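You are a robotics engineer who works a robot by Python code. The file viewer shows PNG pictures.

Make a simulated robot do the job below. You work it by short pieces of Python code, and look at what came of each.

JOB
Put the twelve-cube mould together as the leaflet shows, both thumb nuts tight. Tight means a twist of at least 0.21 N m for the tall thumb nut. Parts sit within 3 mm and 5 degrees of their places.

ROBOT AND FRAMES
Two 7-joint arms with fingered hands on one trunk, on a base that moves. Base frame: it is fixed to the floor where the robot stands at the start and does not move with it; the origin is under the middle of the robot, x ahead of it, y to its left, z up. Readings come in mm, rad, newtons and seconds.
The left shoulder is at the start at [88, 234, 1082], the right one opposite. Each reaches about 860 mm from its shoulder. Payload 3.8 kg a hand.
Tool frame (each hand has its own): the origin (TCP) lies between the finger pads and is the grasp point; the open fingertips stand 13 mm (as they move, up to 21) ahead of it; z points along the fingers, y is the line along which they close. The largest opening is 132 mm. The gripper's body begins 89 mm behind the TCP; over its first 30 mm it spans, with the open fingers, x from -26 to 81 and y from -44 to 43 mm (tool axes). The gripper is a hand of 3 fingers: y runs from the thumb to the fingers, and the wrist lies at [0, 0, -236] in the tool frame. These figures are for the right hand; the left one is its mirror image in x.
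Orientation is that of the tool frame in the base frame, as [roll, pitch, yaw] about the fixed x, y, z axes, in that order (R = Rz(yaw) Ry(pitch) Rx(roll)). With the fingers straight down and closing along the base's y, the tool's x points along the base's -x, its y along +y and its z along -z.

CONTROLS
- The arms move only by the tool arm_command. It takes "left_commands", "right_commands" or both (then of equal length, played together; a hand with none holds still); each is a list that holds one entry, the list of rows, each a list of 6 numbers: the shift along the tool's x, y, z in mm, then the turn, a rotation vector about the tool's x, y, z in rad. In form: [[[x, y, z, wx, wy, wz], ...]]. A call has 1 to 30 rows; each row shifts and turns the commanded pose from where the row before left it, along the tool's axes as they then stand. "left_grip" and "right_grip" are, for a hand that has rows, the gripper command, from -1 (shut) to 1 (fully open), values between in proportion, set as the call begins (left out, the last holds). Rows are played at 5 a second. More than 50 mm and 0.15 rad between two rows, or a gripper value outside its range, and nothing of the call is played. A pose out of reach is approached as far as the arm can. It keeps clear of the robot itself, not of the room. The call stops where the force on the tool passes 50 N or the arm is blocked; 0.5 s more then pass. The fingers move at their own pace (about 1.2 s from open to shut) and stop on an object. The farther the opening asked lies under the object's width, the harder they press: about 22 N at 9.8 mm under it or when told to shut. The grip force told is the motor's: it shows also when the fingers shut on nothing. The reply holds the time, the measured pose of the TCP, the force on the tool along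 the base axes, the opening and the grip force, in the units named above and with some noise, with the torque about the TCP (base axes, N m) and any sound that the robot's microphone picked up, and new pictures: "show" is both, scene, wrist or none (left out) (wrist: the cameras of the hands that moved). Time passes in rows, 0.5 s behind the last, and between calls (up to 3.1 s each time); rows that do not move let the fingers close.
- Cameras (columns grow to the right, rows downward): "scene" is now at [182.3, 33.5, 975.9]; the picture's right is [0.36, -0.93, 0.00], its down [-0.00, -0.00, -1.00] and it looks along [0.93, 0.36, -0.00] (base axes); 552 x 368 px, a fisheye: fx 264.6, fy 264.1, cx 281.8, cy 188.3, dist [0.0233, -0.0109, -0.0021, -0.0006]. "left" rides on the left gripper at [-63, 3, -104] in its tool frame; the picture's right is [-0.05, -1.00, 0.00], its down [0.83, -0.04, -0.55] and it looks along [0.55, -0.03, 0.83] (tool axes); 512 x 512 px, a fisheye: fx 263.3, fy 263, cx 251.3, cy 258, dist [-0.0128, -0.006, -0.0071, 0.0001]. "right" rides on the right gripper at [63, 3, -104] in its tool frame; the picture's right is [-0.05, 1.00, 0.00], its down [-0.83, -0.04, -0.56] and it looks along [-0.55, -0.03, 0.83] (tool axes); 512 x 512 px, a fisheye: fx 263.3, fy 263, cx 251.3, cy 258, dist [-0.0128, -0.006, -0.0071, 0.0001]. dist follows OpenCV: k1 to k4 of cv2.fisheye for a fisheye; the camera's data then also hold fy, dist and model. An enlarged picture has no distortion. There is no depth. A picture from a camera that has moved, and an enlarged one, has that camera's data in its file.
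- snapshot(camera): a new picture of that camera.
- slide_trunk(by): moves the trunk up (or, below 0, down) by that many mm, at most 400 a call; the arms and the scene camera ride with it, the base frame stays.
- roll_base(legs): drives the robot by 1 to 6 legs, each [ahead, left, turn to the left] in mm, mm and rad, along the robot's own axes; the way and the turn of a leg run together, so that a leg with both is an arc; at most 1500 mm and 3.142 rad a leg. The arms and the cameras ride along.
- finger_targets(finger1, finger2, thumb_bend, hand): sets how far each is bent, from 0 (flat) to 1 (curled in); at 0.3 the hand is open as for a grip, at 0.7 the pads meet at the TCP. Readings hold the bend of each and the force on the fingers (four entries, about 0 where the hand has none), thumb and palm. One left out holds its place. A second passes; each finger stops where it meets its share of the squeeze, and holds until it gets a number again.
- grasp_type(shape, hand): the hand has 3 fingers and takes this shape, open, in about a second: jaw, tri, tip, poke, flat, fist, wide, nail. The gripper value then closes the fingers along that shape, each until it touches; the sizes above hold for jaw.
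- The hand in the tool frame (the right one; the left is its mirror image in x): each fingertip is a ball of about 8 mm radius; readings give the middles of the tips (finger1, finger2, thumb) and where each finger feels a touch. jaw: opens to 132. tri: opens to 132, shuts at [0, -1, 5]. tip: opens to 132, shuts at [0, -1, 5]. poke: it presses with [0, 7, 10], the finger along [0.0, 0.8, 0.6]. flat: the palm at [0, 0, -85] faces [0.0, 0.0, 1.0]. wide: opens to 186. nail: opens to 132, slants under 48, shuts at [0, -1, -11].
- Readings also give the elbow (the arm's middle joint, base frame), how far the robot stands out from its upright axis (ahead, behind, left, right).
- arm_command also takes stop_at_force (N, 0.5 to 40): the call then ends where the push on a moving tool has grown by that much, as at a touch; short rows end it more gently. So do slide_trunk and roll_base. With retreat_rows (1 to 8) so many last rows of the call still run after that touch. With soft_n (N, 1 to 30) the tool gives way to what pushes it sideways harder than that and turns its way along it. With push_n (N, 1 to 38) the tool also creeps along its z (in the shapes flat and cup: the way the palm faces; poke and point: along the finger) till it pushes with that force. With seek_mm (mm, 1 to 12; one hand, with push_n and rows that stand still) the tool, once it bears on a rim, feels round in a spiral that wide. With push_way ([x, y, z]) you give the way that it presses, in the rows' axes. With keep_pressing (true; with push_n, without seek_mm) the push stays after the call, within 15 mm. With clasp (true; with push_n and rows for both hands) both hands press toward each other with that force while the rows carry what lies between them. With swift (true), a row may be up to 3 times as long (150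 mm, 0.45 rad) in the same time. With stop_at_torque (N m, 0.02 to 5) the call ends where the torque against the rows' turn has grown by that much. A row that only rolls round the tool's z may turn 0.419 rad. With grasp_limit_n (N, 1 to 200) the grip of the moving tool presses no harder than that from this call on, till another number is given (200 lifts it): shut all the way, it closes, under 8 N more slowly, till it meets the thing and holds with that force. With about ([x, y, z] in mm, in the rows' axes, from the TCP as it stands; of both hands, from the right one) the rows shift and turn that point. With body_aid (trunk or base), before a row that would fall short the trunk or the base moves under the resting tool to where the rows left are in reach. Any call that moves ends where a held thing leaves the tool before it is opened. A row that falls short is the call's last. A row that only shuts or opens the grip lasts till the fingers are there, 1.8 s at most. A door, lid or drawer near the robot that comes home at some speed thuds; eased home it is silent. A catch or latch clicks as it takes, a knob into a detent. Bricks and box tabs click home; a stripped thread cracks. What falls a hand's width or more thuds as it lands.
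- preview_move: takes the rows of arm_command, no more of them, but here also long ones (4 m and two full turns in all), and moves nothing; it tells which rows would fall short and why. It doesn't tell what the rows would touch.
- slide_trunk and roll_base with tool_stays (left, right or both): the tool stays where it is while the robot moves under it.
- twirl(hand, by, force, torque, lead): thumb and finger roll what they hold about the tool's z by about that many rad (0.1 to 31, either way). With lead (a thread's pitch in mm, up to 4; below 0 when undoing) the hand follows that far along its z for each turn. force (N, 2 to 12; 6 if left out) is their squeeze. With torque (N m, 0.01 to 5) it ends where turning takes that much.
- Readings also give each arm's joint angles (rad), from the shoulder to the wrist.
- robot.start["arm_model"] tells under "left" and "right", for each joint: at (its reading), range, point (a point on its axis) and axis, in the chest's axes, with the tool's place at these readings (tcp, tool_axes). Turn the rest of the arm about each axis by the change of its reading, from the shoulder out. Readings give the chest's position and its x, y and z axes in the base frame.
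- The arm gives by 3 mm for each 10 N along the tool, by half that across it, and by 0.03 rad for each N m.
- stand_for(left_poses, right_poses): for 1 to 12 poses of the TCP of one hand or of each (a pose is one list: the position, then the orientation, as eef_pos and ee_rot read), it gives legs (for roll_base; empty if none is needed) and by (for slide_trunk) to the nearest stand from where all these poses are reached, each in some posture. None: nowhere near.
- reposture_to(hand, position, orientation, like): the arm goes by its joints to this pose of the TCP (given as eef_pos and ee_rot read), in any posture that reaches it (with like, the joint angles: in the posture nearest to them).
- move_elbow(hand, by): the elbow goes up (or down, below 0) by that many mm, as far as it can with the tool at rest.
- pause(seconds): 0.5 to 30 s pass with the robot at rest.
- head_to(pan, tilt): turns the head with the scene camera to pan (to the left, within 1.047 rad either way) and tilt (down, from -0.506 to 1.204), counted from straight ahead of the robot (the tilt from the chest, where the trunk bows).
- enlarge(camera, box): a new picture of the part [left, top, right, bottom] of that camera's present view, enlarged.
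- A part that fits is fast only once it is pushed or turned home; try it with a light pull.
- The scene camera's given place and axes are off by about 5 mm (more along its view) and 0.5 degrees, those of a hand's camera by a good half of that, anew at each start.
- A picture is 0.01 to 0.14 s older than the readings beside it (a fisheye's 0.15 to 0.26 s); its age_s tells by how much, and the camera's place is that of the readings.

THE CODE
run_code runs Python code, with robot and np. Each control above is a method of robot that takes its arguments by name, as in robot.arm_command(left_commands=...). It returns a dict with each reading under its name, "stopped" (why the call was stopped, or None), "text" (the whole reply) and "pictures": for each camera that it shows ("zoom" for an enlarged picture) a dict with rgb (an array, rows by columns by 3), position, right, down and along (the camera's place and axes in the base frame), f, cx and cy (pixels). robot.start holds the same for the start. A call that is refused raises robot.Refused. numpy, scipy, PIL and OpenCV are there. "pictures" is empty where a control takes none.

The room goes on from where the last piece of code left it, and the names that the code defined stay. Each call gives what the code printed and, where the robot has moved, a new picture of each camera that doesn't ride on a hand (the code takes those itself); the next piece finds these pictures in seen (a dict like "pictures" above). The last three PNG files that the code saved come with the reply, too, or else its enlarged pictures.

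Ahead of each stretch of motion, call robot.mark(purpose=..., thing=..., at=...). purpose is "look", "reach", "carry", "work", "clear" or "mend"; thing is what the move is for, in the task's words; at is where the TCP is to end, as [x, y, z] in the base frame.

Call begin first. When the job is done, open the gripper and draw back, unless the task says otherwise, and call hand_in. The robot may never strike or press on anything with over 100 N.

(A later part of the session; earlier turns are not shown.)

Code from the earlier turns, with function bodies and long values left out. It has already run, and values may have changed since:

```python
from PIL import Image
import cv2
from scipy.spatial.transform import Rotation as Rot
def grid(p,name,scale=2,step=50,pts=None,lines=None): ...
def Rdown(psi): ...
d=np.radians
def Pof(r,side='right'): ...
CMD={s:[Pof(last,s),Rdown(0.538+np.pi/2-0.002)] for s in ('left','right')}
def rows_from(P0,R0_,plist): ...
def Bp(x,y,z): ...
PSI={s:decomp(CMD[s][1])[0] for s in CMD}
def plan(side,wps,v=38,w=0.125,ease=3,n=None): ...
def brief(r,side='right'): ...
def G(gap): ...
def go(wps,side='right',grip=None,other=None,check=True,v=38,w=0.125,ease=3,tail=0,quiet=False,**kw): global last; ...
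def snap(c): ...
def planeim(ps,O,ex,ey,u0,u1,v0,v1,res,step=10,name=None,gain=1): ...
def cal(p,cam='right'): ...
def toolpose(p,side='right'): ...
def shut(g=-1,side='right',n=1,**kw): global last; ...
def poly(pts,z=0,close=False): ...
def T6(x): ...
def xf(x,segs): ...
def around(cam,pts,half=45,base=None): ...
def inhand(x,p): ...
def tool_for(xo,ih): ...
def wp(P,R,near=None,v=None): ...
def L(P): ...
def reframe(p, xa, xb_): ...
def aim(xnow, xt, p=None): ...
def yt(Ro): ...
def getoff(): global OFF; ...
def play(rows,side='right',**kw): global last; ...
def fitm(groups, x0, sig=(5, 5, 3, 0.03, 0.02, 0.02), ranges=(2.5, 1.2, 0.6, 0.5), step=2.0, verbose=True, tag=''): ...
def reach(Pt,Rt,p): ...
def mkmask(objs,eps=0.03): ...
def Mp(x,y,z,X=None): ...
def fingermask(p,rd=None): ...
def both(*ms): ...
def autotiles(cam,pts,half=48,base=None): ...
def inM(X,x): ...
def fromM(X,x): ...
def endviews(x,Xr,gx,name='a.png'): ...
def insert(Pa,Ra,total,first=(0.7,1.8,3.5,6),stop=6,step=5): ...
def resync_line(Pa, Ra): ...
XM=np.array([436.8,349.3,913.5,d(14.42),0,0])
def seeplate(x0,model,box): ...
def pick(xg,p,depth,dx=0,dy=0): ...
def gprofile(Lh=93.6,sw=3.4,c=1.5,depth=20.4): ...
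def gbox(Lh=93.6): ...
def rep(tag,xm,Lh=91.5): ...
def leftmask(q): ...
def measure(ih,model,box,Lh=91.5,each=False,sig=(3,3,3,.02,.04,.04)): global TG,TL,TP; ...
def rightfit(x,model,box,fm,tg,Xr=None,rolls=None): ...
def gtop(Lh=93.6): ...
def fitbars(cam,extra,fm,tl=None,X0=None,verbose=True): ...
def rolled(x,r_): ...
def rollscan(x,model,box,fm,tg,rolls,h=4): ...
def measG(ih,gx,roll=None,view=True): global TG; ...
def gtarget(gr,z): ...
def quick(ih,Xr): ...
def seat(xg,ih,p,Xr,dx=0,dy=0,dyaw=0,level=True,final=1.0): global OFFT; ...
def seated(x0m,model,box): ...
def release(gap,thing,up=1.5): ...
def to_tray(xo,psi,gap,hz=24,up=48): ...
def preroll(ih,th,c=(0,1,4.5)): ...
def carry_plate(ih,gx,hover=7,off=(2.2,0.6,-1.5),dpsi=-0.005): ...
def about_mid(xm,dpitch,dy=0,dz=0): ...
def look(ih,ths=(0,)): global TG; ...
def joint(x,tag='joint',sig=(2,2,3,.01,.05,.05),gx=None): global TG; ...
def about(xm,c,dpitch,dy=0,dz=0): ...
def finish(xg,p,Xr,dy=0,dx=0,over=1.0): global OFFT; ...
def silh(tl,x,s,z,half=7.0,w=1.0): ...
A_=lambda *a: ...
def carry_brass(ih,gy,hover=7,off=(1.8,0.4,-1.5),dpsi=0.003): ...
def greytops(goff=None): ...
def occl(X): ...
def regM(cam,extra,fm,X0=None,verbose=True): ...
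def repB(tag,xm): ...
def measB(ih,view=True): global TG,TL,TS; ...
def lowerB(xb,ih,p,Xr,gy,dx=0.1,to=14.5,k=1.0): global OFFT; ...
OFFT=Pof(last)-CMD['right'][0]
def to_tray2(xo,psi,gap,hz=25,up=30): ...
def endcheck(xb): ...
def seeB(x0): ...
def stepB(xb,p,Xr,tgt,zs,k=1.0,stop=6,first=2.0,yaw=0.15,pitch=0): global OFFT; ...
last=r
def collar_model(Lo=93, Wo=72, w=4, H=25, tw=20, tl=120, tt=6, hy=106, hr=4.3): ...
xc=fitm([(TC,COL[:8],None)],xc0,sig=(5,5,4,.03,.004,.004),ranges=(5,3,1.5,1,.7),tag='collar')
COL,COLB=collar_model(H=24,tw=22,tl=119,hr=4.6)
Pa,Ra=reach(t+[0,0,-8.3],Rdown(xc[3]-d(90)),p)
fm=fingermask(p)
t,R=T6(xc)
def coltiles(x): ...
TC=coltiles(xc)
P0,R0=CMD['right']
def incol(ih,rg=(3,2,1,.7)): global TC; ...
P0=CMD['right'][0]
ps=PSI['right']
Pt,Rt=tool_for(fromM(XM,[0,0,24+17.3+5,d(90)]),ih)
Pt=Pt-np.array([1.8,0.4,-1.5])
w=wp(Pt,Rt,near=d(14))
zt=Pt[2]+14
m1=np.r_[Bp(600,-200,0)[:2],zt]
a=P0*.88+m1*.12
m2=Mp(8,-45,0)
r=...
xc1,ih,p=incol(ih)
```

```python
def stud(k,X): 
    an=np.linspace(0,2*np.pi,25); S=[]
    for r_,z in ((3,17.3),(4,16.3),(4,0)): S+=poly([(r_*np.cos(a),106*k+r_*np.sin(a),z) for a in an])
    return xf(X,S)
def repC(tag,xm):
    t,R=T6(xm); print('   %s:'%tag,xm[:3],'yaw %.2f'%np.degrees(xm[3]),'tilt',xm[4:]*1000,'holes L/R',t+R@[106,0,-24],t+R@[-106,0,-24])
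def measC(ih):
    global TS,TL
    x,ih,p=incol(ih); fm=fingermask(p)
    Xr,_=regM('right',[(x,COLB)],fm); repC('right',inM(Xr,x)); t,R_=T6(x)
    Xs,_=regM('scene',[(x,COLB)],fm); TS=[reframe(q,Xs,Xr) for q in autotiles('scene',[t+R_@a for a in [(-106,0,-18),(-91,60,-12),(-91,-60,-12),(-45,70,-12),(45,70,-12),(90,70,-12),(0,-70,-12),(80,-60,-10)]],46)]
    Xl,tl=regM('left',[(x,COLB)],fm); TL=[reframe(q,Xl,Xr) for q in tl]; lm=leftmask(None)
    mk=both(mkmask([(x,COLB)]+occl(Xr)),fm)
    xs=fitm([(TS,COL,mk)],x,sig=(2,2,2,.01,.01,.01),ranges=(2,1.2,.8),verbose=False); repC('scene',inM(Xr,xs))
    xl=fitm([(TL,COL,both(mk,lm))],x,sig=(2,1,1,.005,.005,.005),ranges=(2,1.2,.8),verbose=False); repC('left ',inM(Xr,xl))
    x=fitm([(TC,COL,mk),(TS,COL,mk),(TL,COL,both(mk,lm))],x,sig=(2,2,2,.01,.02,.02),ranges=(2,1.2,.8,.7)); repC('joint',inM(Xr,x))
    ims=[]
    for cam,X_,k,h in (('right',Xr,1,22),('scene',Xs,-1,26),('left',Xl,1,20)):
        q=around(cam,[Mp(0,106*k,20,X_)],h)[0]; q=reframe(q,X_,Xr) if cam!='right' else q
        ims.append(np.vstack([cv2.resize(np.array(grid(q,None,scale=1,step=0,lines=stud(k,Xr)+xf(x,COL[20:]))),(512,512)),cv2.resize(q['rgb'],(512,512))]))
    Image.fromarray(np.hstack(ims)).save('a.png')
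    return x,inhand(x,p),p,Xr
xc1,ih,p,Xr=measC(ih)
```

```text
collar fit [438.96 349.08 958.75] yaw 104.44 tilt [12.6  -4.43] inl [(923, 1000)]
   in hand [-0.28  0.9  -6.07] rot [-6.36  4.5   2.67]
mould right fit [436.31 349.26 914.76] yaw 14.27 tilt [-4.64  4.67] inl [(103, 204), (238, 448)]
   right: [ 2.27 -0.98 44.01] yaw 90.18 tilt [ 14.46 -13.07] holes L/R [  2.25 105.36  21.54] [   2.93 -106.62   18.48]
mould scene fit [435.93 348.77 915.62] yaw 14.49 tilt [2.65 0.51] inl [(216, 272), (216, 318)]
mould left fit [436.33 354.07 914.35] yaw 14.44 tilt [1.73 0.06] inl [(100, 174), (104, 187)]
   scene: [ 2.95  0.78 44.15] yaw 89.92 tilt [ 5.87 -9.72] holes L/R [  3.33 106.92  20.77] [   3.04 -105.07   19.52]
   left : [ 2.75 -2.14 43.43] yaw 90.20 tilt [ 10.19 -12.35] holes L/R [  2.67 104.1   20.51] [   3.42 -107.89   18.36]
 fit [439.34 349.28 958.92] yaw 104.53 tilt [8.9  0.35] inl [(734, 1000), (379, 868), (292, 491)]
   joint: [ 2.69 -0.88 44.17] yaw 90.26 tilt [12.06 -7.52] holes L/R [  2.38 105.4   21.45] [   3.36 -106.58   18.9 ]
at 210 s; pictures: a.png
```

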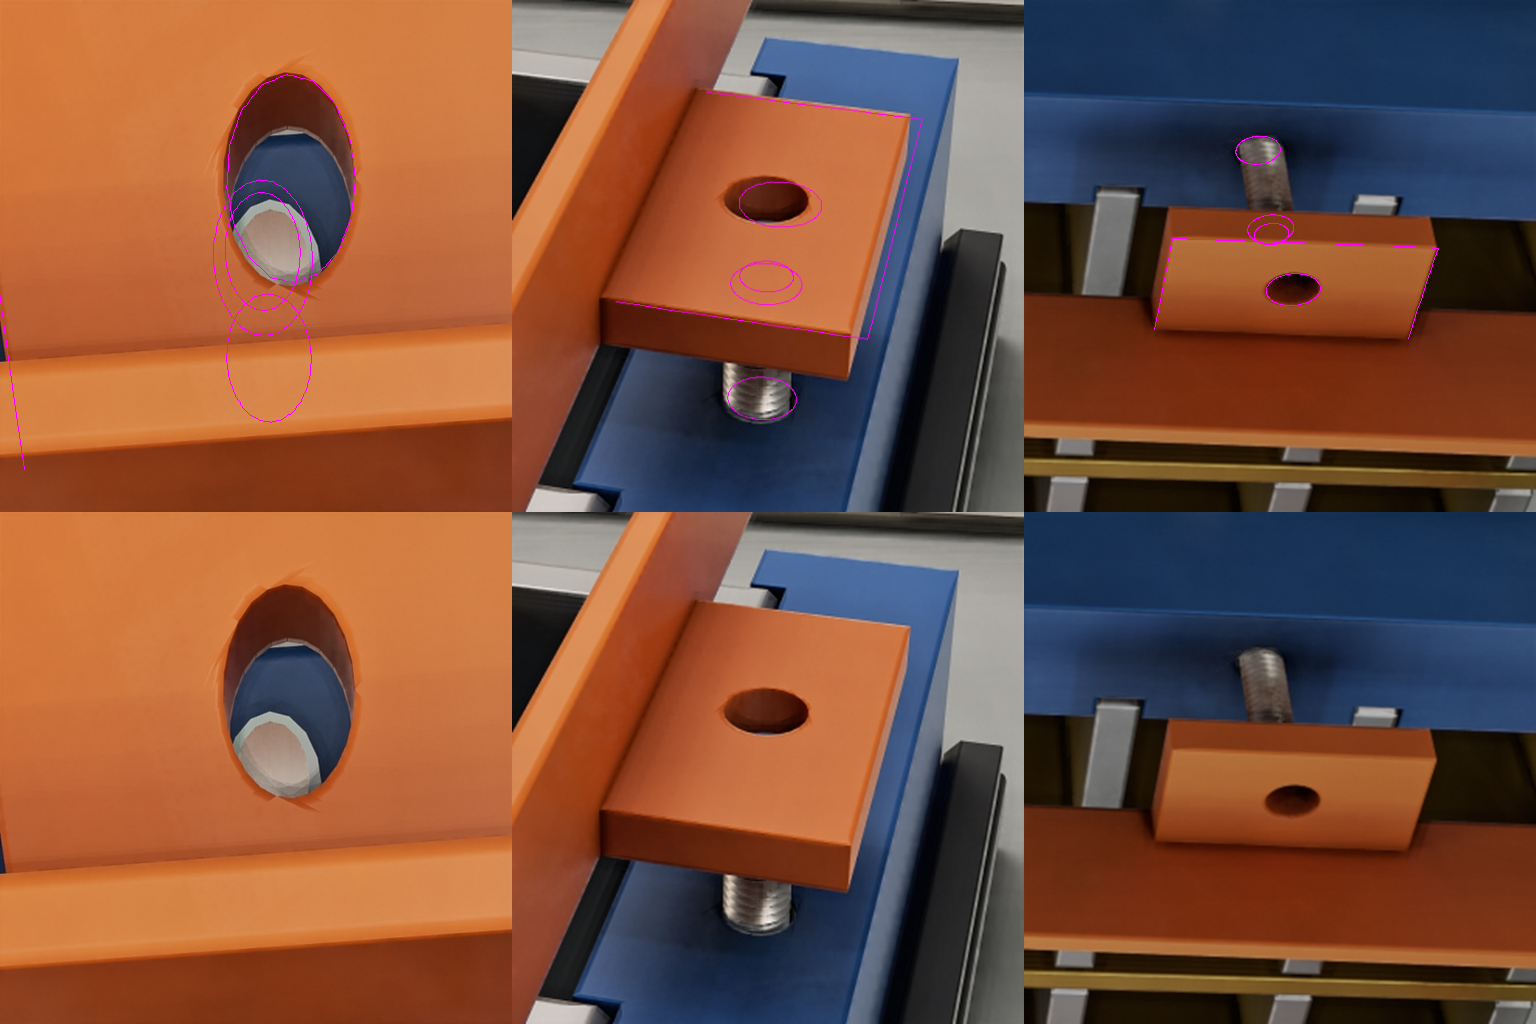

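```python
def stepC(x,p,Xr,dxy,dyaw,zs,first=0.8,k=1.0,stop=None):
    global OFFT
    xm=inM(Xr,x); t,R=T6(xm); Rn=T6(np.r_[0,0,0,xm[3]+dyaw,xm[4:]*(1-k)])[1]
    b=t+R@[0,0,-24]+[dxy[0],dxy[1],-first]; tn=b-Rn@[0,0,-24]
    Pa,Ra=aim(x,fromM(Xr,np.r_[tn,yt(Rn)]),p); print('shift',Pa-CMD['right'][0]); getoff(); OFFT=Pof(last)-CMD['right'][0]
    kw={'stop_at_force':stop} if stop else {}
    r=play(rows_from(*CMD['right'],[(Pa,Ra)]+[(Pa-[0,0,z],Ra) for z in zs])+[[0.]*6],**kw)
    if r['stopped']: resync_line(Pa,Ra)
    return r
r=stepC(xc1,p,Xr,(-2.55,-0.4),d(-0.27),[0.8],first=0.2,k=0.9)
xc1,ih,p,Xr=measC(ih)
t,R=T6(Xr); tz=around('right',[Mp(0,-106,0,Xr)],20)
planeim(tz,Mp(0,-106,0,Xr),R[:,0],-R[:,1],-30,30,-20,15,0.06,step=2,name='b.png')
```

```text
shift [-2.31 -0.79 -0.18]
right t 210.3 stop None P [434.3 347.5 949.9] dP [ 1.39 -0.93 -3.69] psi 14.56 tilt [-6.25  4.16] F [-0.4, -0.4, -2.5] T [0.0, -0.03, -0.04] gap 143.5 gf 22.2
   ff [11.8, 10.6, 0.1, 0.0, 22.3, 0.0] tips [[11.8, 80.4, 0.7], [-11.9, 79.7, 0.9], [0.0, -78.4, 1.6]] q [1.684, 0.367, -1.279, 1.531, 1.56, -1.567, 1.782] trunk [-477.0, 5.0]
   > right_touch: [[11.6, 73.3, -7.9], [-10.9, 73.1, -8.6], [-0.1, -70.9, -7.9]]
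   > right joints allow a turn about the tool's z of: [1.222, -4.712]
collar fit [436.63 348.64 957.38] yaw 104.38 tilt [ 1.05 -0.96] inl [(941, 997)]
   in hand [-0.29  0.93 -6.07] rot [-6.1   5.44  2.74]
mould right fit [436.35 349.87 913.83] yaw 14.20 tilt [-3.2   1.48] inl [(86, 169), (195, 364)]
   right: [-0.13 -1.39 43.54] yaw 90.18 tilt [ 3.52 -3.41] holes L/R [ -0.39 104.7   19.91] [   0.28 -107.3    19.17]
mould scene fit [435.97 348.77 915.65] yaw 14.50 tilt [2.84 0.8 ] inl [(214, 272), (211, 344)]
mould left fit [437.33 351.92 913.2 ] yaw 14.45 tilt [-1.19 -1.99] inl [(94, 152), (67, 139)]
   scene: [ 0.43  0.5  43.72] yaw 89.96 tilt [-3.98 -3.92] holes L/R [  0.6  106.4   19.29] [   0.45 -105.59   20.14]
   left : [-0.24 -0.74 44.16] yaw 90.21 tilt [ 2.87 -4.55] holes L/R [ -0.52 105.33  20.46] [   0.27 -106.67   19.86]
 fit [436.71 348.65 957.51] yaw 104.41 tilt [ 1.23 -0.12] inl [(916, 999), (227, 866), (293, 499)]
   joint: [-0.06 -1.39 43.67] yaw 90.21 tilt [ 3.9  -2.63] holes L/R [ -0.39 104.7   20.08] [   0.4  -107.3    19.26]
at 210 s; pictures: scene, a.png, b.png
```

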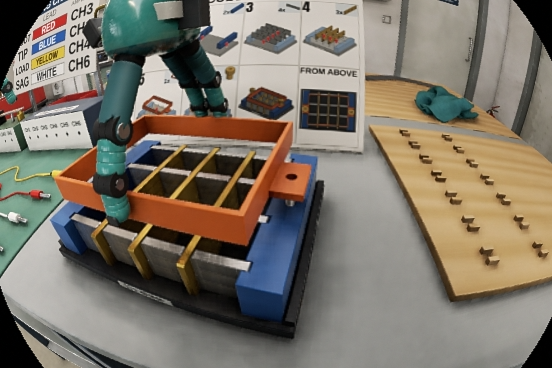

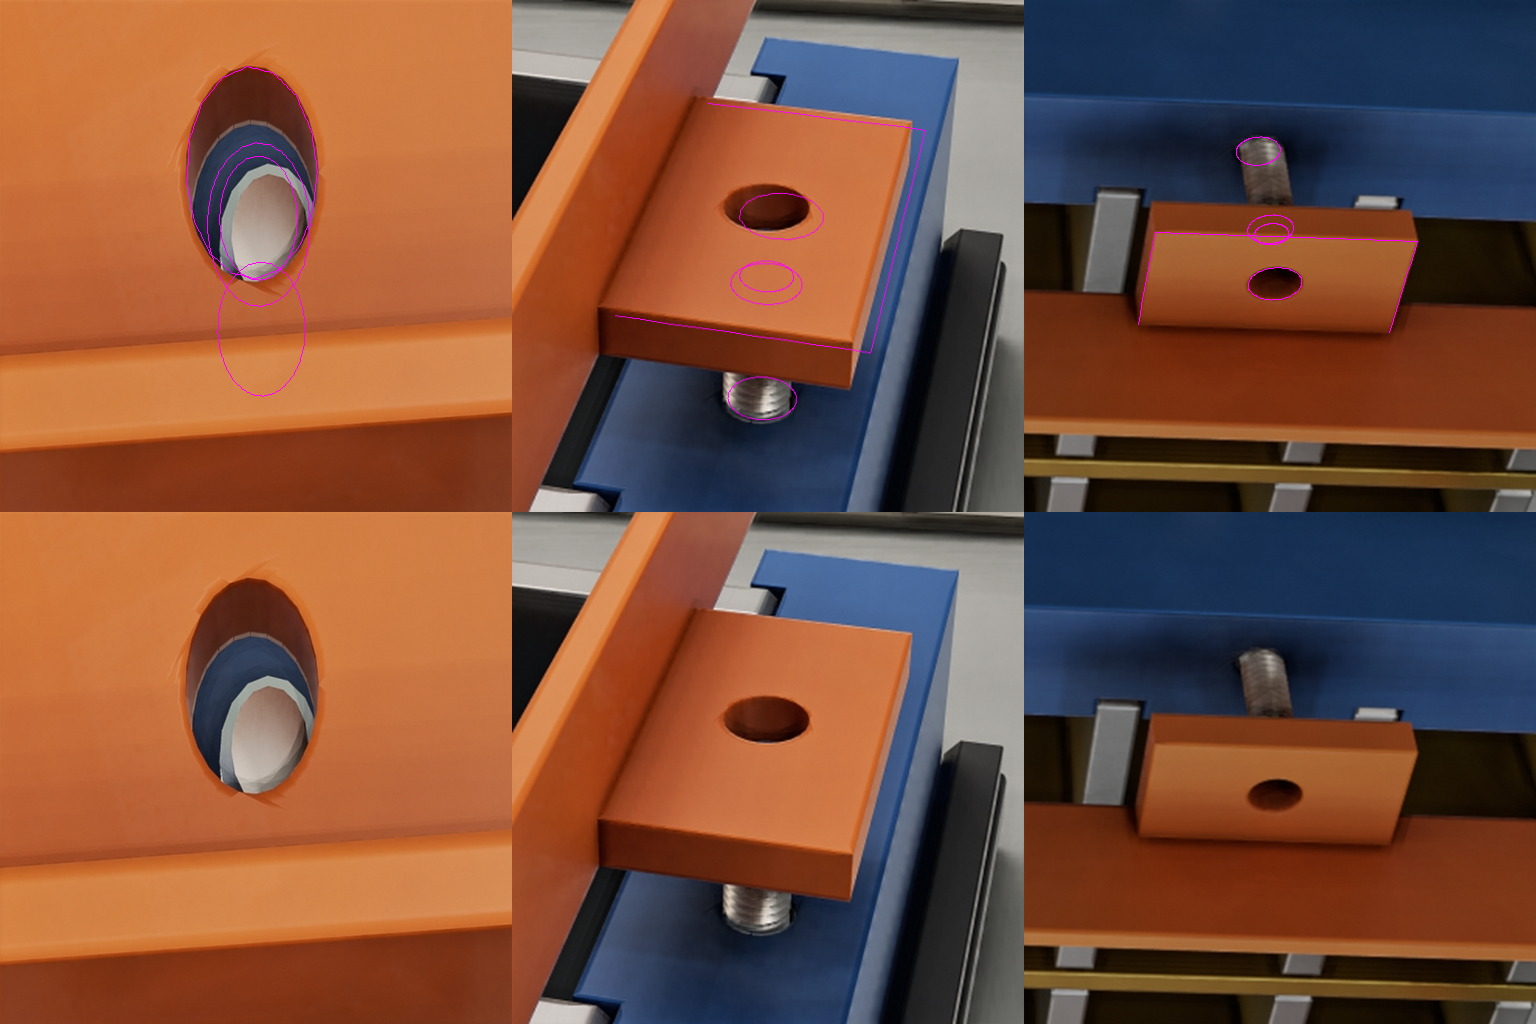

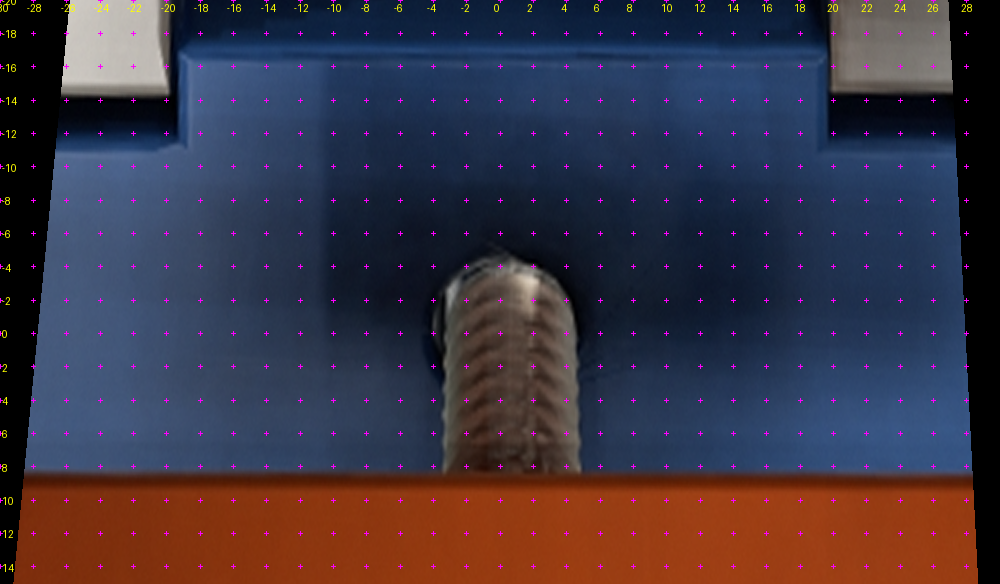

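```python
ih1=ih
r=stepC(xc1,p,Xr,(0.8,0.15),d(-0.17),[1.5,3.2,5.5,8],first=0.5,k=0.5,stop=4)
xc1,ih,p=incol(ih); dr=Rot.from_matrix(ih[1]@ih1[1].T).as_rotvec()*1000; print('change',ih[0]-ih1[0],dr)
if not r['stopped'] and abs(dr).max()<8:
    h=inM(Xr,xc1)[2]-24; print('h',h)
    Pa,Ra=CMD['right']; getoff(); OFFT=Pof(last)-CMD['right'][0]
    r=play(rows_from(Pa,Ra,[(Pa-[0,0,z],Ra) for z in (3,6,h-2.5,h-1,h+.2,h+1.0)])+[[0.]*6],stop_at_force=5)
    if r['stopped']: resync_line(Pa,Ra)
xc1,ih,p,Xr=measC(ih)
```

```text
shift [ 0.75  0.38 -0.5 ]
right t 211.9 stop None P [435.7 349.  941.4] dP [ 2.04  0.19 -3.68] psi 14.16 tilt [-13.24  -0.67] F [-0.1, 1.2, -2.0] T [0.01, 0.0, 0.02] gap 143.5 gf 22.2
   ff [11.5, 10.6, 0.1, 0.0, 22.3, 0.1] tips [[11.8, 80.4, 0.7], [-11.9, 79.7, 0.9], [0.0, -78.4, 1.6]] q [1.674, 0.354, -1.292, 1.518, 1.548, -1.562, 1.787] trunk [-477.0, 5.0]
   > right_touch: [[11.7, 74.0, -8.6], [-10.9, 72.9, -8.1], [-0.3, -70.7, -6.7]]
   > right joints allow a turn about the tool's z of: [1.222, -4.712]
collar fit [438.02 348.93 948.08] yaw 104.00 tilt [-7.82 -6.01] inl [(888, 999)]
   in hand [-0.26  0.93 -6.01] rot [-6.33  3.04  2.67]
change [ 0.04 -0.07  0.2 ] [-1.   -2.78  0.51]
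h 10.244485096029322
right t 213.5 stop None P [436.2 348.8 931.1] dP [ 2.54 -0.01 -2.74] psi 14.16 tilt [-13.24  -0.67] F [0.0, -0.1, -2.0] T [0.05, 0.04, 0.03] gap 143.5 gf 21.7
   ff [11.2, 10.7, 0.0, 0.0, 21.9, 0.0] tips [[11.8, 80.4, 0.7], [-11.9, 79.7, 0.9], [0.0, -78.4, 1.6]] q [1.658, 0.349, -1.304, 1.517, 1.532, -1.548, 1.785] trunk [-477.0, 5.0]
   > right_touch: [[12.7, 73.9, -8.8], [-11.1, 74.2, -8.1], [0.2, -70.2, -8.1]]
   > right joints allow a turn about the tool's z of: [1.222, -4.712]
collar fit [436.66 348.76 937.33] yaw 104.02 tilt [1.4  0.83] inl [(843, 999)]
   in hand [-0.27  1.05 -6.02] rot [-4.05 14.21  2.6 ]
mould right fit [435.68 349.64 913.99] yaw 14.32 tilt [-1.74 -1.77] inl [(68, 77), (115, 246)]
   right: [ 0.77 -1.15 23.34] yaw 89.70 tilt [3.68 1.75] holes L/R [  1.29 104.93  -0.27] [   0.16 -107.06   -1.05]
mould scene fit [435.86 348.81 915.64] yaw 14.51 tilt [2.95 1.2 ] inl [(100, 120), (167, 237)]
mould left fit [436.85 352.72 913.96] yaw 14.31 tilt [-3.02  0.86] inl [(59, 84), (47, 79)]
   scene: [ 1.13  0.41 23.51] yaw 89.43 tilt [-3.93 -3.28] holes L/R [  2.27 106.31  -0.91] [   0.14 -105.68   -0.08]
   left : [ 0.74 -1.47 23.23] yaw 89.84 tilt [ 5.75 -7.02] holes L/R [  1.2  104.67  -0.16] [   0.6  -107.33   -1.38]
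 fit [436.66 348.73 937.49] yaw 104.04 tilt [ 2.26 -0.9 ] inl [(746, 838), (263, 699), (340, 534)]
   joint: [ 0.76 -1.18 23.49] yaw 89.72 tilt [ 4.09 -0.14] holes L/R [  1.29 104.92  -0.07] [   0.23 -107.08   -0.94]
at 214 s; pictures: scene, a.png
```

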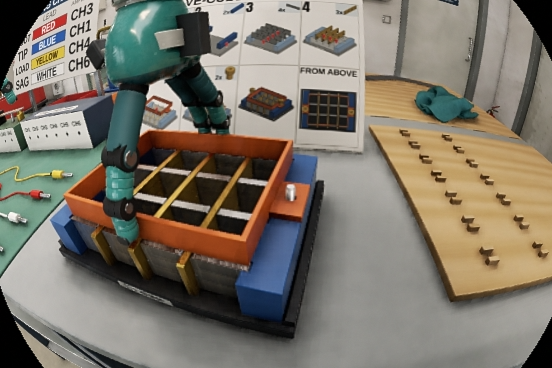

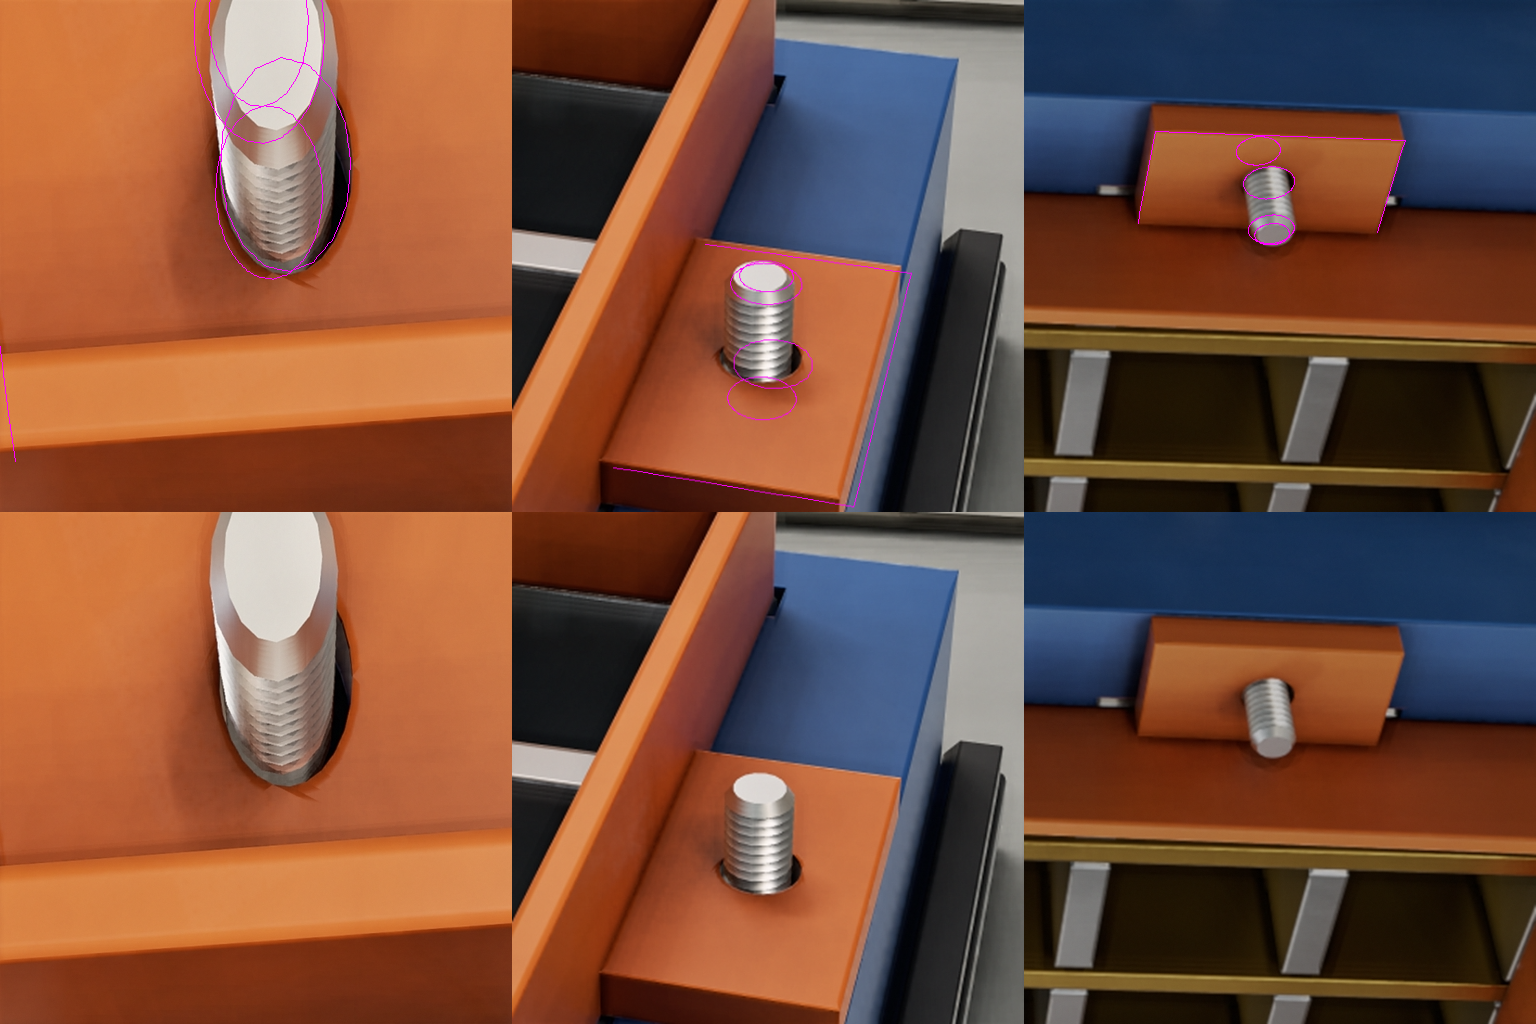

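```python
P0,R0=CMD['right']; XC=inM(Xr,xc1)
robot.mark(purpose='clear',thing='orange collar',at=L(P0+[0,0,45]))
play([[0.]*6]+rows_from(P0,R0,[(P0+[0,0,3],R0),(P0+[0,0,15],R0),(P0+[0,0,32],R0),(P0+[0,0,45],R0)]),right_grip=0.72)
N1=np.array([623.7,-182.6,906]); N2=np.array([660.4,-264.7,906])
robot.mark(purpose='reach',thing='first thumb nut',at=L(N1))
r=robot.grasp_type(shape='tip',hand='right'); last=r; brief(r,'right')
for ps in (150,170,185,200):
    P1=CMD['right'][0]; T=N1+[0,0,30]; mid=P1*.2+T*.8; mid[2]=965
    pl,rows,pe=plan('right',[(mid,d(ps-25),(0,0)),(T,d(ps),None,22)],42,0.135,2.5)
    print(ps,len(rows),robot.preview_move(right_commands=[rows[:30]])['text'][:400])
```

```text
right t 215.8 stop None P [435.6 348.3 975.5] dP [ 1.94 -0.51 -3.34] psi 14.16 tilt [-13.24  -0.67] F [-0.4, -0.5, 0.2] T [0.01, -0.01, 0.0] gap 163.0 gf 0.2
   ff [0.1, 0.0, 0.1, 0.0, 0.1, 0.0] tips [[11.8, 87.6, -3.9], [-12.1, 88.4, -3.6], [0.2, -89.3, -4.9]] q [1.717, 0.37, -1.244, 1.522, 1.592, -1.614, 1.789] trunk [-477.0, 5.0]
   > right joints allow a turn about the tool's z of: [1.222, -4.712]
right t 216.7 stop None P [435.7 348.2 975.7] dP [ 2.04 -0.61 -3.14] psi 14.16 tilt [-13.24  -0.67] F [-0.5, 0.2, -0.5] T [-0.01, -0.02, -0.03] gap 132.2 gf 0.0
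   ff [0.0, 0.0, 0.0, 0.0, 0.1, 0.1] tips [[12.6, 75.2, 5.2], [-12.6, 75.1, 4.7], [-0.1, -75.1, 4.0]] q [1.717, 0.37, -1.243, 1.522, 1.592, -1.616, 1.789] trunk [-477.0, 5.0]
150 25 every row is in reach
right fingertips at the last pose, as now bent (base frame): [[555.0, -156.0, 928.0], [567.0, -135.0, 928.0], [691.0, -220.0, 929.0]]
170 28 every row is in reach
right fingertips at the last pose, as now bent (base frame): [[550.0, -182.0, 928.0], [554.0, -158.0, 928.0], [699.0, -196.0, 929.0]]
185 31 every row is in reach
right fingertips at the last pose, as now bent (base frame): [[551.0, -197.0, 930.0], [549.0, -173.0, 930.0], [699.0, -174.0, 930.0]]
200 33 every row is in reach
right fingertips at the last pose, as now bent (base frame): [[545.0, -181.0, 939.0], [539.0, -158.0, 939.0], [688.0, -135.0, 940.0]]
at 217 s; pictures: scene
```

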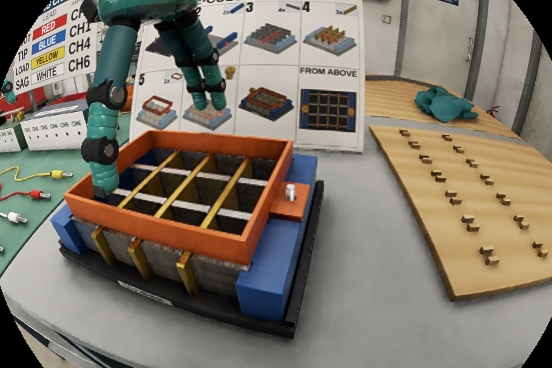

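```python
P1=CMD['right'][0]; T=N1+[-1.5,0,32]; mid=P1*.22+T*.78; mid[2]=968
r=go([(mid,d(92),(0,0)),(T,d(110),None,22)],v=42,ease=2.5,grip=G(54),tail=1)
p=snap('right'); grid(cal(p),'a.png',pts=[N1,N2])
tz=around('right',[N1-[0,0,15],N2-[0,0,15]],50)
Image.fromarray(np.hstack([cv2.resize(q['rgb'],None,fx=1.5,fy=1.5,interpolation=cv2.INTER_CUBIC) for q in tz])).save('b.png')
```

```text
rows 22
right t 221.2 stop None P [ 623.  -183.   936.2] dP [ 0.8 -0.4 -1.8] psi 109.86 tilt [0.74 5.58] F [0.5, 0.4, -0.4] T [0.01, 0.0, 0.02] gap 54.1 gf 0.1
   ff [0.0, 0.0, 0.0, 0.0, 0.0, 0.0] tips [[12.3, 34.5, 4.7], [-11.7, 34.4, 4.7], [-0.2, -35.6, 4.4]] q [0.997, 2.019, -1.199, 2.108, 1.782, -1.115, -1.03] trunk [-477.0, 5.0]
   > right joints allow a turn about the tool's z of: [4.014, -1.92]
at 221 s; pictures: scene, a.png, b.png
```

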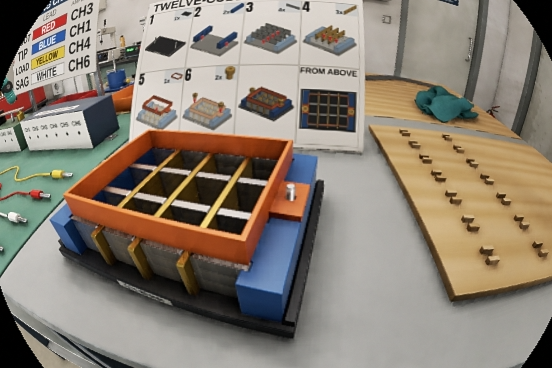

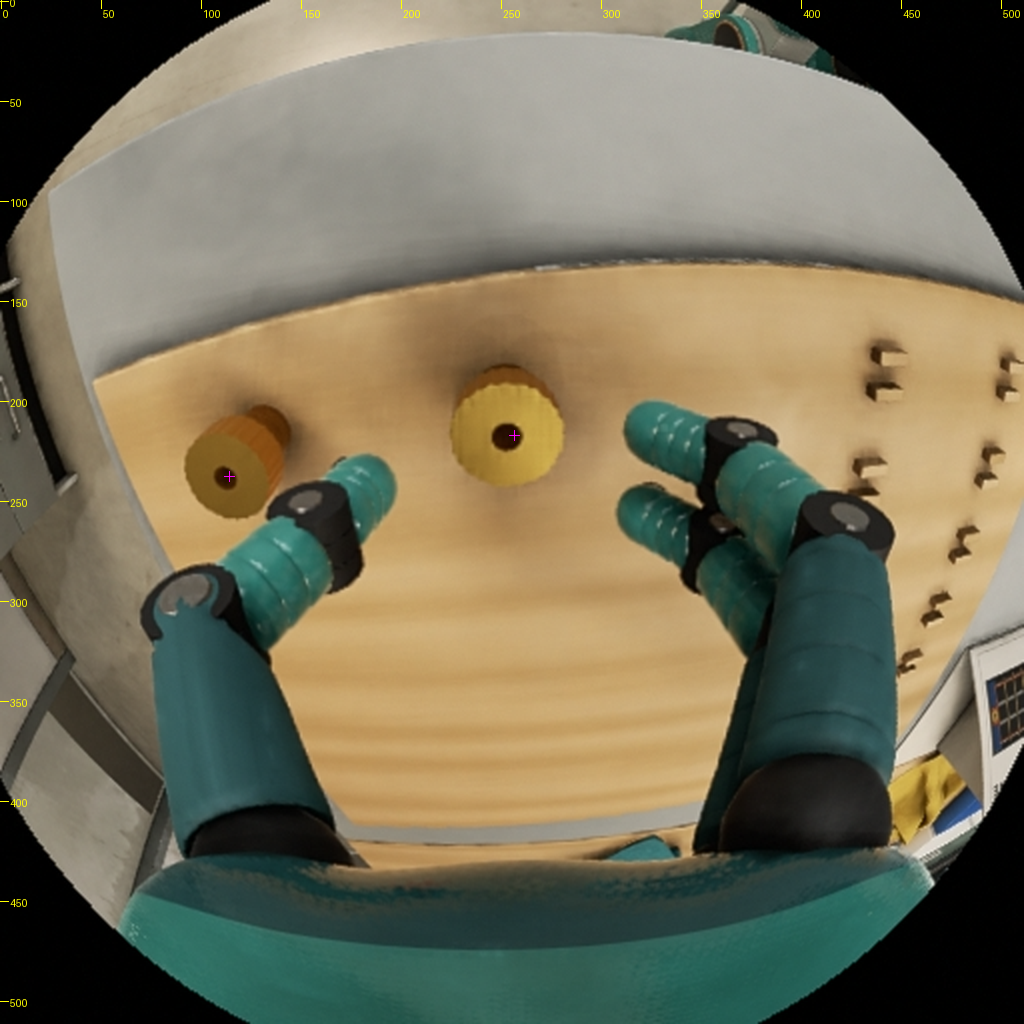

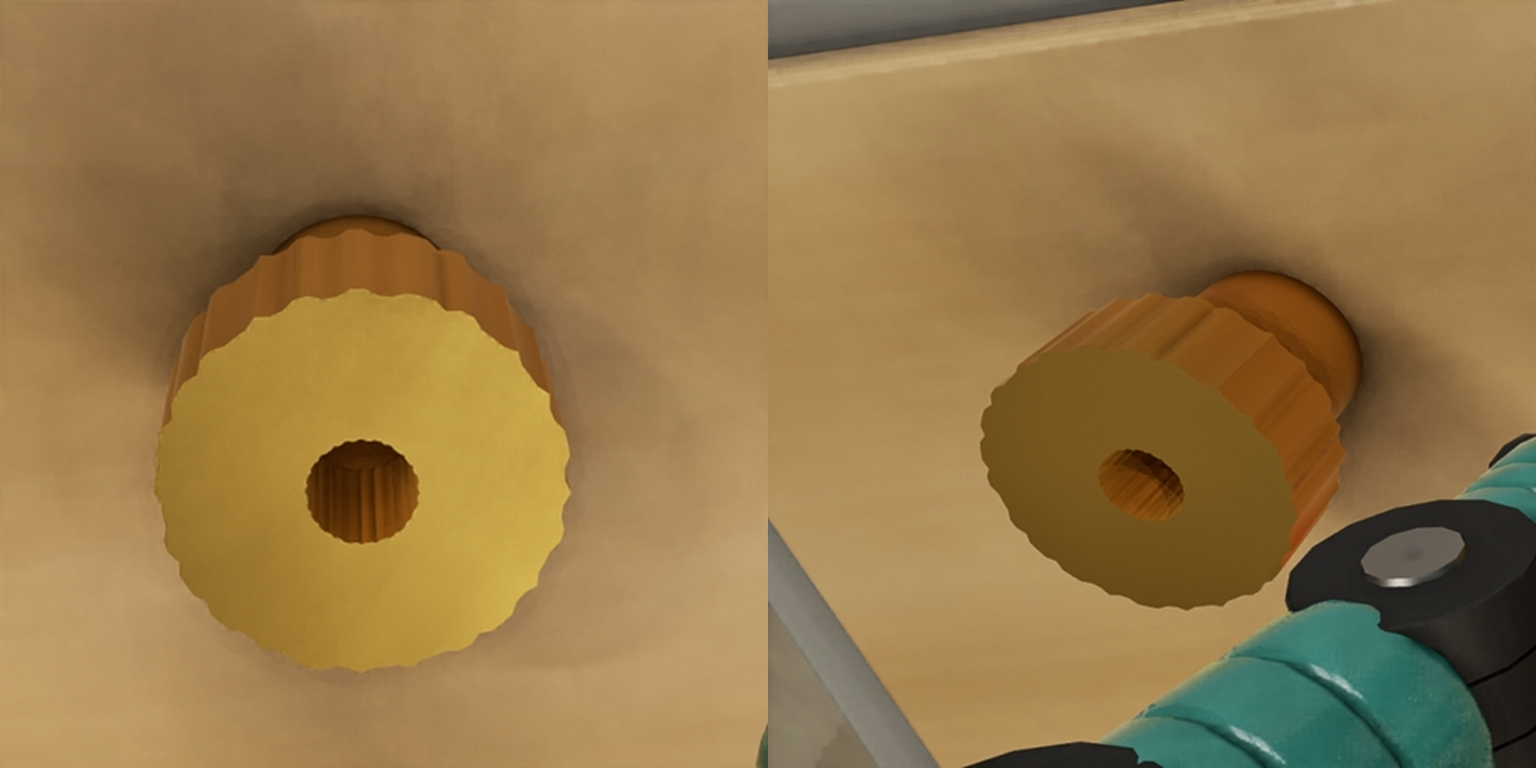

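```python
TN=around('right',[N1-[0,0,10],N2-[0,0,10]],42)
def circ(r_,z,n=36,a0=0,a1=2*np.pi):
    an=np.linspace(a0,a1,n+1); return poly([(r_*np.cos(a),r_*np.sin(a),z) for a in an])
ims=[]
for q,N in zip(TN,(N1,N2)):
    row=[]
    for z in (906,891,870.2):
        row.append(np.array(planeim([q],np.r_[N[:2],z],[0,-1,0],[-1,0,0],-24,24,-24,24,0.096,step=4,name='a.png')))
    ims.append(np.hstack(row))
Image.fromarray(np.vstack(ims)).save('a.png'); print(TN[0]['position'])
```

```text
[ 567.37 -203.63 1038.04]
at 221 s; pictures: a.png
```

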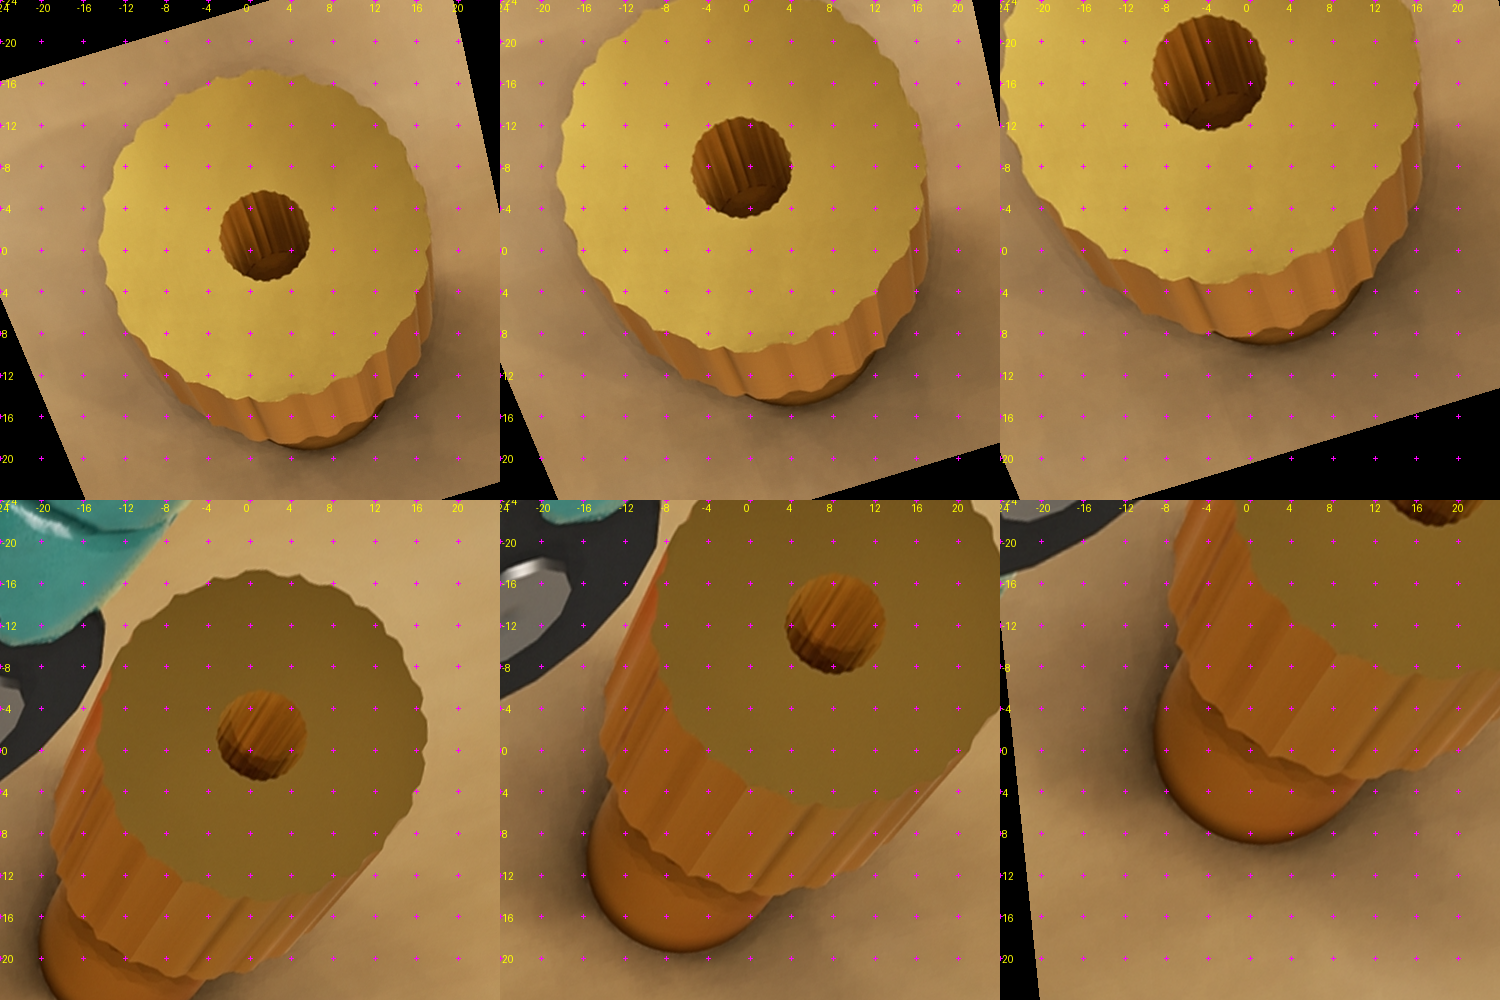

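```python
NUT=circ(15.8,0,36)+circ(4.3,0,16)*2+circ(15.8,-14,36)+circ(10,-36,28)*2
def cylbox(r_,z0,z1): return [[-r_*np.cos(a),r_*np.cos(a),-r_*np.sin(a),r_*np.sin(a),z0,z1] for a in np.radians(np.arange(9,90,9))]
NUTB=cylbox(15.6,-14,0)+cylbox(9.9,-36,-14)
XN=[]
for q,N in zip(TN,(N1+[1.4,-1.4,0],N2+[1.5,-1.1,0])):
    x0=np.r_[N,0,0,0]; XN.append(fitm([([q],NUT,both(mkmask([(x0,NUTB)]),fingermask(p)))],x0,sig=(1,1,1,.0001,.002,.002),ranges=(1,.7,.6),tag='nut'))
xn=XN[0]; p=snap('right'); print(inhand(xn,p)[0])
Rt=Rdown(d(110)); Pa,Ra=reach(xn[:3]-Rt@[0,1.1,-1.5],Rt,p); print(Pa-CMD['right'][0])
r=go([wp(Pa+[0,0,10],Ra,v=14),wp(Pa,Ra,v=12)],ease=1.5,grip=G(44))
assert r and r['stopped'] is None and abs(r['right_ft_force'][2])<3
shut()
def innut(ih,rg=(2.5,1.5,.8,.6),sig=(2,2,2,.0001,.02,.02)):
    global TN
    p=snap('right'); P,R=toolpose(p); x=np.r_[P+R@ih[0],yt(R@ih[1])]; TN=around('right',[x[:3]-[0,0,6]],52)
    x=fitm([(TN,NUT,both(mkmask([(x,NUTB)]),fingermask(p)))],x,sig=sig,ranges=rg,tag='nut'); i2=inhand(x,p)
    print('   in hand',i2[0],'axis',-i2[1][:,2]*1000); return x,i2,p
xn,ih,p=innut(inhand(xn,snap('right')))
Image.fromarray(np.hstack([np.array(grid(TN[0],None,scale=1.5,step=0,lines=xf(xn,NUT))),cv2.resize(TN[0]['rgb'],None,fx=1.5,fy=1.5)])).save('a.png')
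```

```text
nut fit [ 624.98 -184.06  906.28] yaw -0.00 tilt [0.14 0.69] inl [(118, 166)]
nut fit [ 661.29 -265.49  906.67] yaw 0.00 tilt [0.83 1.88] inl [(118, 186)]
[ 0.17 -1.04 28.79]
[  0.39  -2.01 -30.29]
rows 4
right t 222.4 stop None P [ 625.5 -184.8  904.1] dP [ 2.91 -0.19 -3.61] psi 110.32 tilt [-3.51 -6.63] F [0.0, -0.1, -0.5] T [0.02, -0.01, 0.04] gap 44.1 gf 0.0
   ff [0.0, 0.1, 0.0, 0.1, 0.1, 0.0] tips [[11.7, 30.0, 4.7], [-12.2, 29.8, 5.9], [-0.5, -30.8, 4.0]] q [0.948, 1.976, -1.234, 2.108, 1.702, -1.038, -0.998] trunk [-477.0, 5.0]
   > right joints allow a turn about the tool's z of: [4.014, -1.92]
right t 224.0 stop None P [ 624.2 -185.4  904.5] dP [ 1.61 -0.79 -3.21] psi 110.32 tilt [-3.51 -6.63] F [0.5, 1.2, 0.8] T [-0.02, 0.0, -0.01] gap 25.3 gf 22.0
   ff [10.9, 9.7, 0.0, 0.1, 19.7, 0.0] tips [[12.2, 19.4, 4.3], [-11.7, 17.8, 5.5], [0.0, -19.8, 3.1]] q [0.946, 1.976, -1.234, 2.108, 1.7, -1.037, -0.998] trunk [-477.0, 5.0]
   > right_touch: [[10.3, 14.9, 5.2], [-8.3, 13.4, 5.4], [-0.8, -13.8, 2.5]]
   > right joints allow a turn about the tool's z of: [4.014, -1.92]
nut fit [ 623.7  -183.07  906.75] yaw -0.00 tilt [-12.22   0.57] inl [(127, 153)]
   in hand [ 0.32  1.15 -2.42] axis [  9.93  -7.18 999.92]
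at 224 s; pictures: scene, a.png
```

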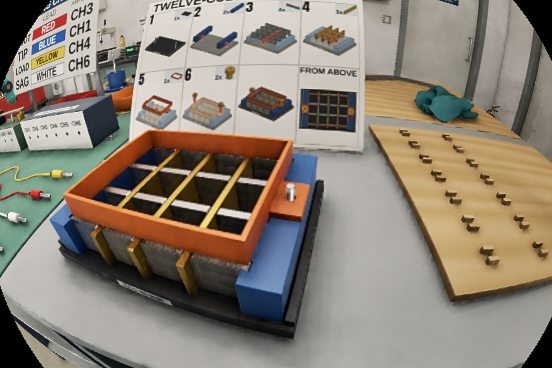

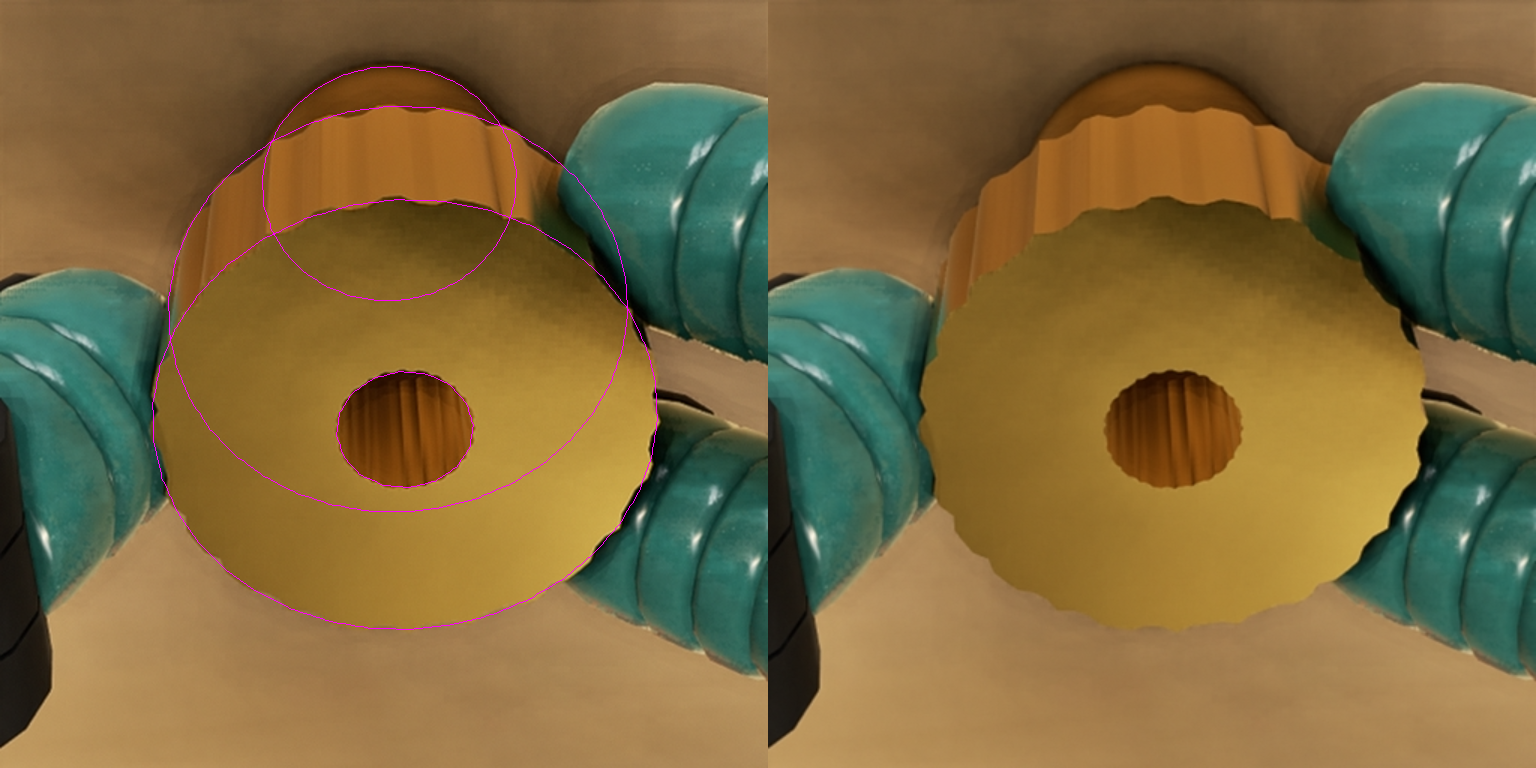

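```python
STUD={1:A_(0.6,105.2,17.3),-1:A_(0.6,-105.5,17.3)}
def nut_path(ih,k,psi,bottom=27,off=(2.0,0.0,-2.8)):
    P0=CMD['right'][0]; ps=PSI['right']
    Rt=Rdown(psi); ax=-ih[1][:,2]; corr=Rot.from_rotvec(np.cross(ax,[0,0,1])).as_matrix(); Rt=Rt@corr
    top=Mp(STUD[k][0],STUD[k][1],bottom+36); Pt=top-Rt@ih[0]-np.array(off); w=wp(Pt,Rt)
    zt=Pt[2]+12
    if k==-1:
        m=Pt*.85+P0*.15; m[2]=zt-4; a=P0*.93+m*.07; a[2]=P0[2]+45
        return [(P0+[0,0,10],ps,None,12),(a,ps,None,24),(m,w[1],w[2]),(Pt,w[1],w[2],20)]
    m1=Mp(95,-110,0); m1[2]=zt; m2=Mp(12,85,0); m2[2]=zt-2; a=P0*.93+m1*.07; a[2]=P0[2]+50
    return [(P0+[0,0,10],ps,None,12),(a,ps,None,24),(m1,(ps+w[1])/2,w[2]*.5),(m2,w[1],w[2]),(Pt,w[1],w[2],16)]
for psi in (104,85):
    wps=nut_path(ih,-1,d(psi)); pl,rows,pe=plan('right',wps,38,.125,2)
    u=np.array([305-464,174-248,0.]); u/=np.linalg.norm(u); R_=pl[-1][1]
    ex=[L(R_.T@[0,0,-21])+[0,0,0]]+[L(R_.T@(u*12))+[0,0,0]]*(29-len(rows))
    print(psi,len(rows),robot.preview_move(right_commands=[rows+ex])['text'][:600])
```

```text
104 18 right hand would fall short: row 27, 28, 29, 30 (row 27: the arm would meet the robot's body; short by 6.0 mm and 0.0 rad; the last pose is in reach with the trunk moved by -50.0 mm; with body_aid the robot looks for a place from which the rows are in reach)
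right fingertips at the last pose, as now bent (base frame): [[327.0, 206.0, 948.0], [351.0, 210.0, 948.0], [349.0, 171.0, 950.0]]
85 18 right hand would fall short: row 28, 29, 30 (row 28: the arm would meet the robot's body; short by 4.0 mm and 0.0 rad; the last pose is in reach with the trunk moved by -50.0 mm; with body_aid the robot looks for a place from which the rows are in reach)
right fingertips at the last pose, as now bent (base frame): [[334.0, 211.0, 948.0], [357.0, 207.0, 948.0], [342.0, 170.0, 950.0]]
at 224 s; pictures: scene
```

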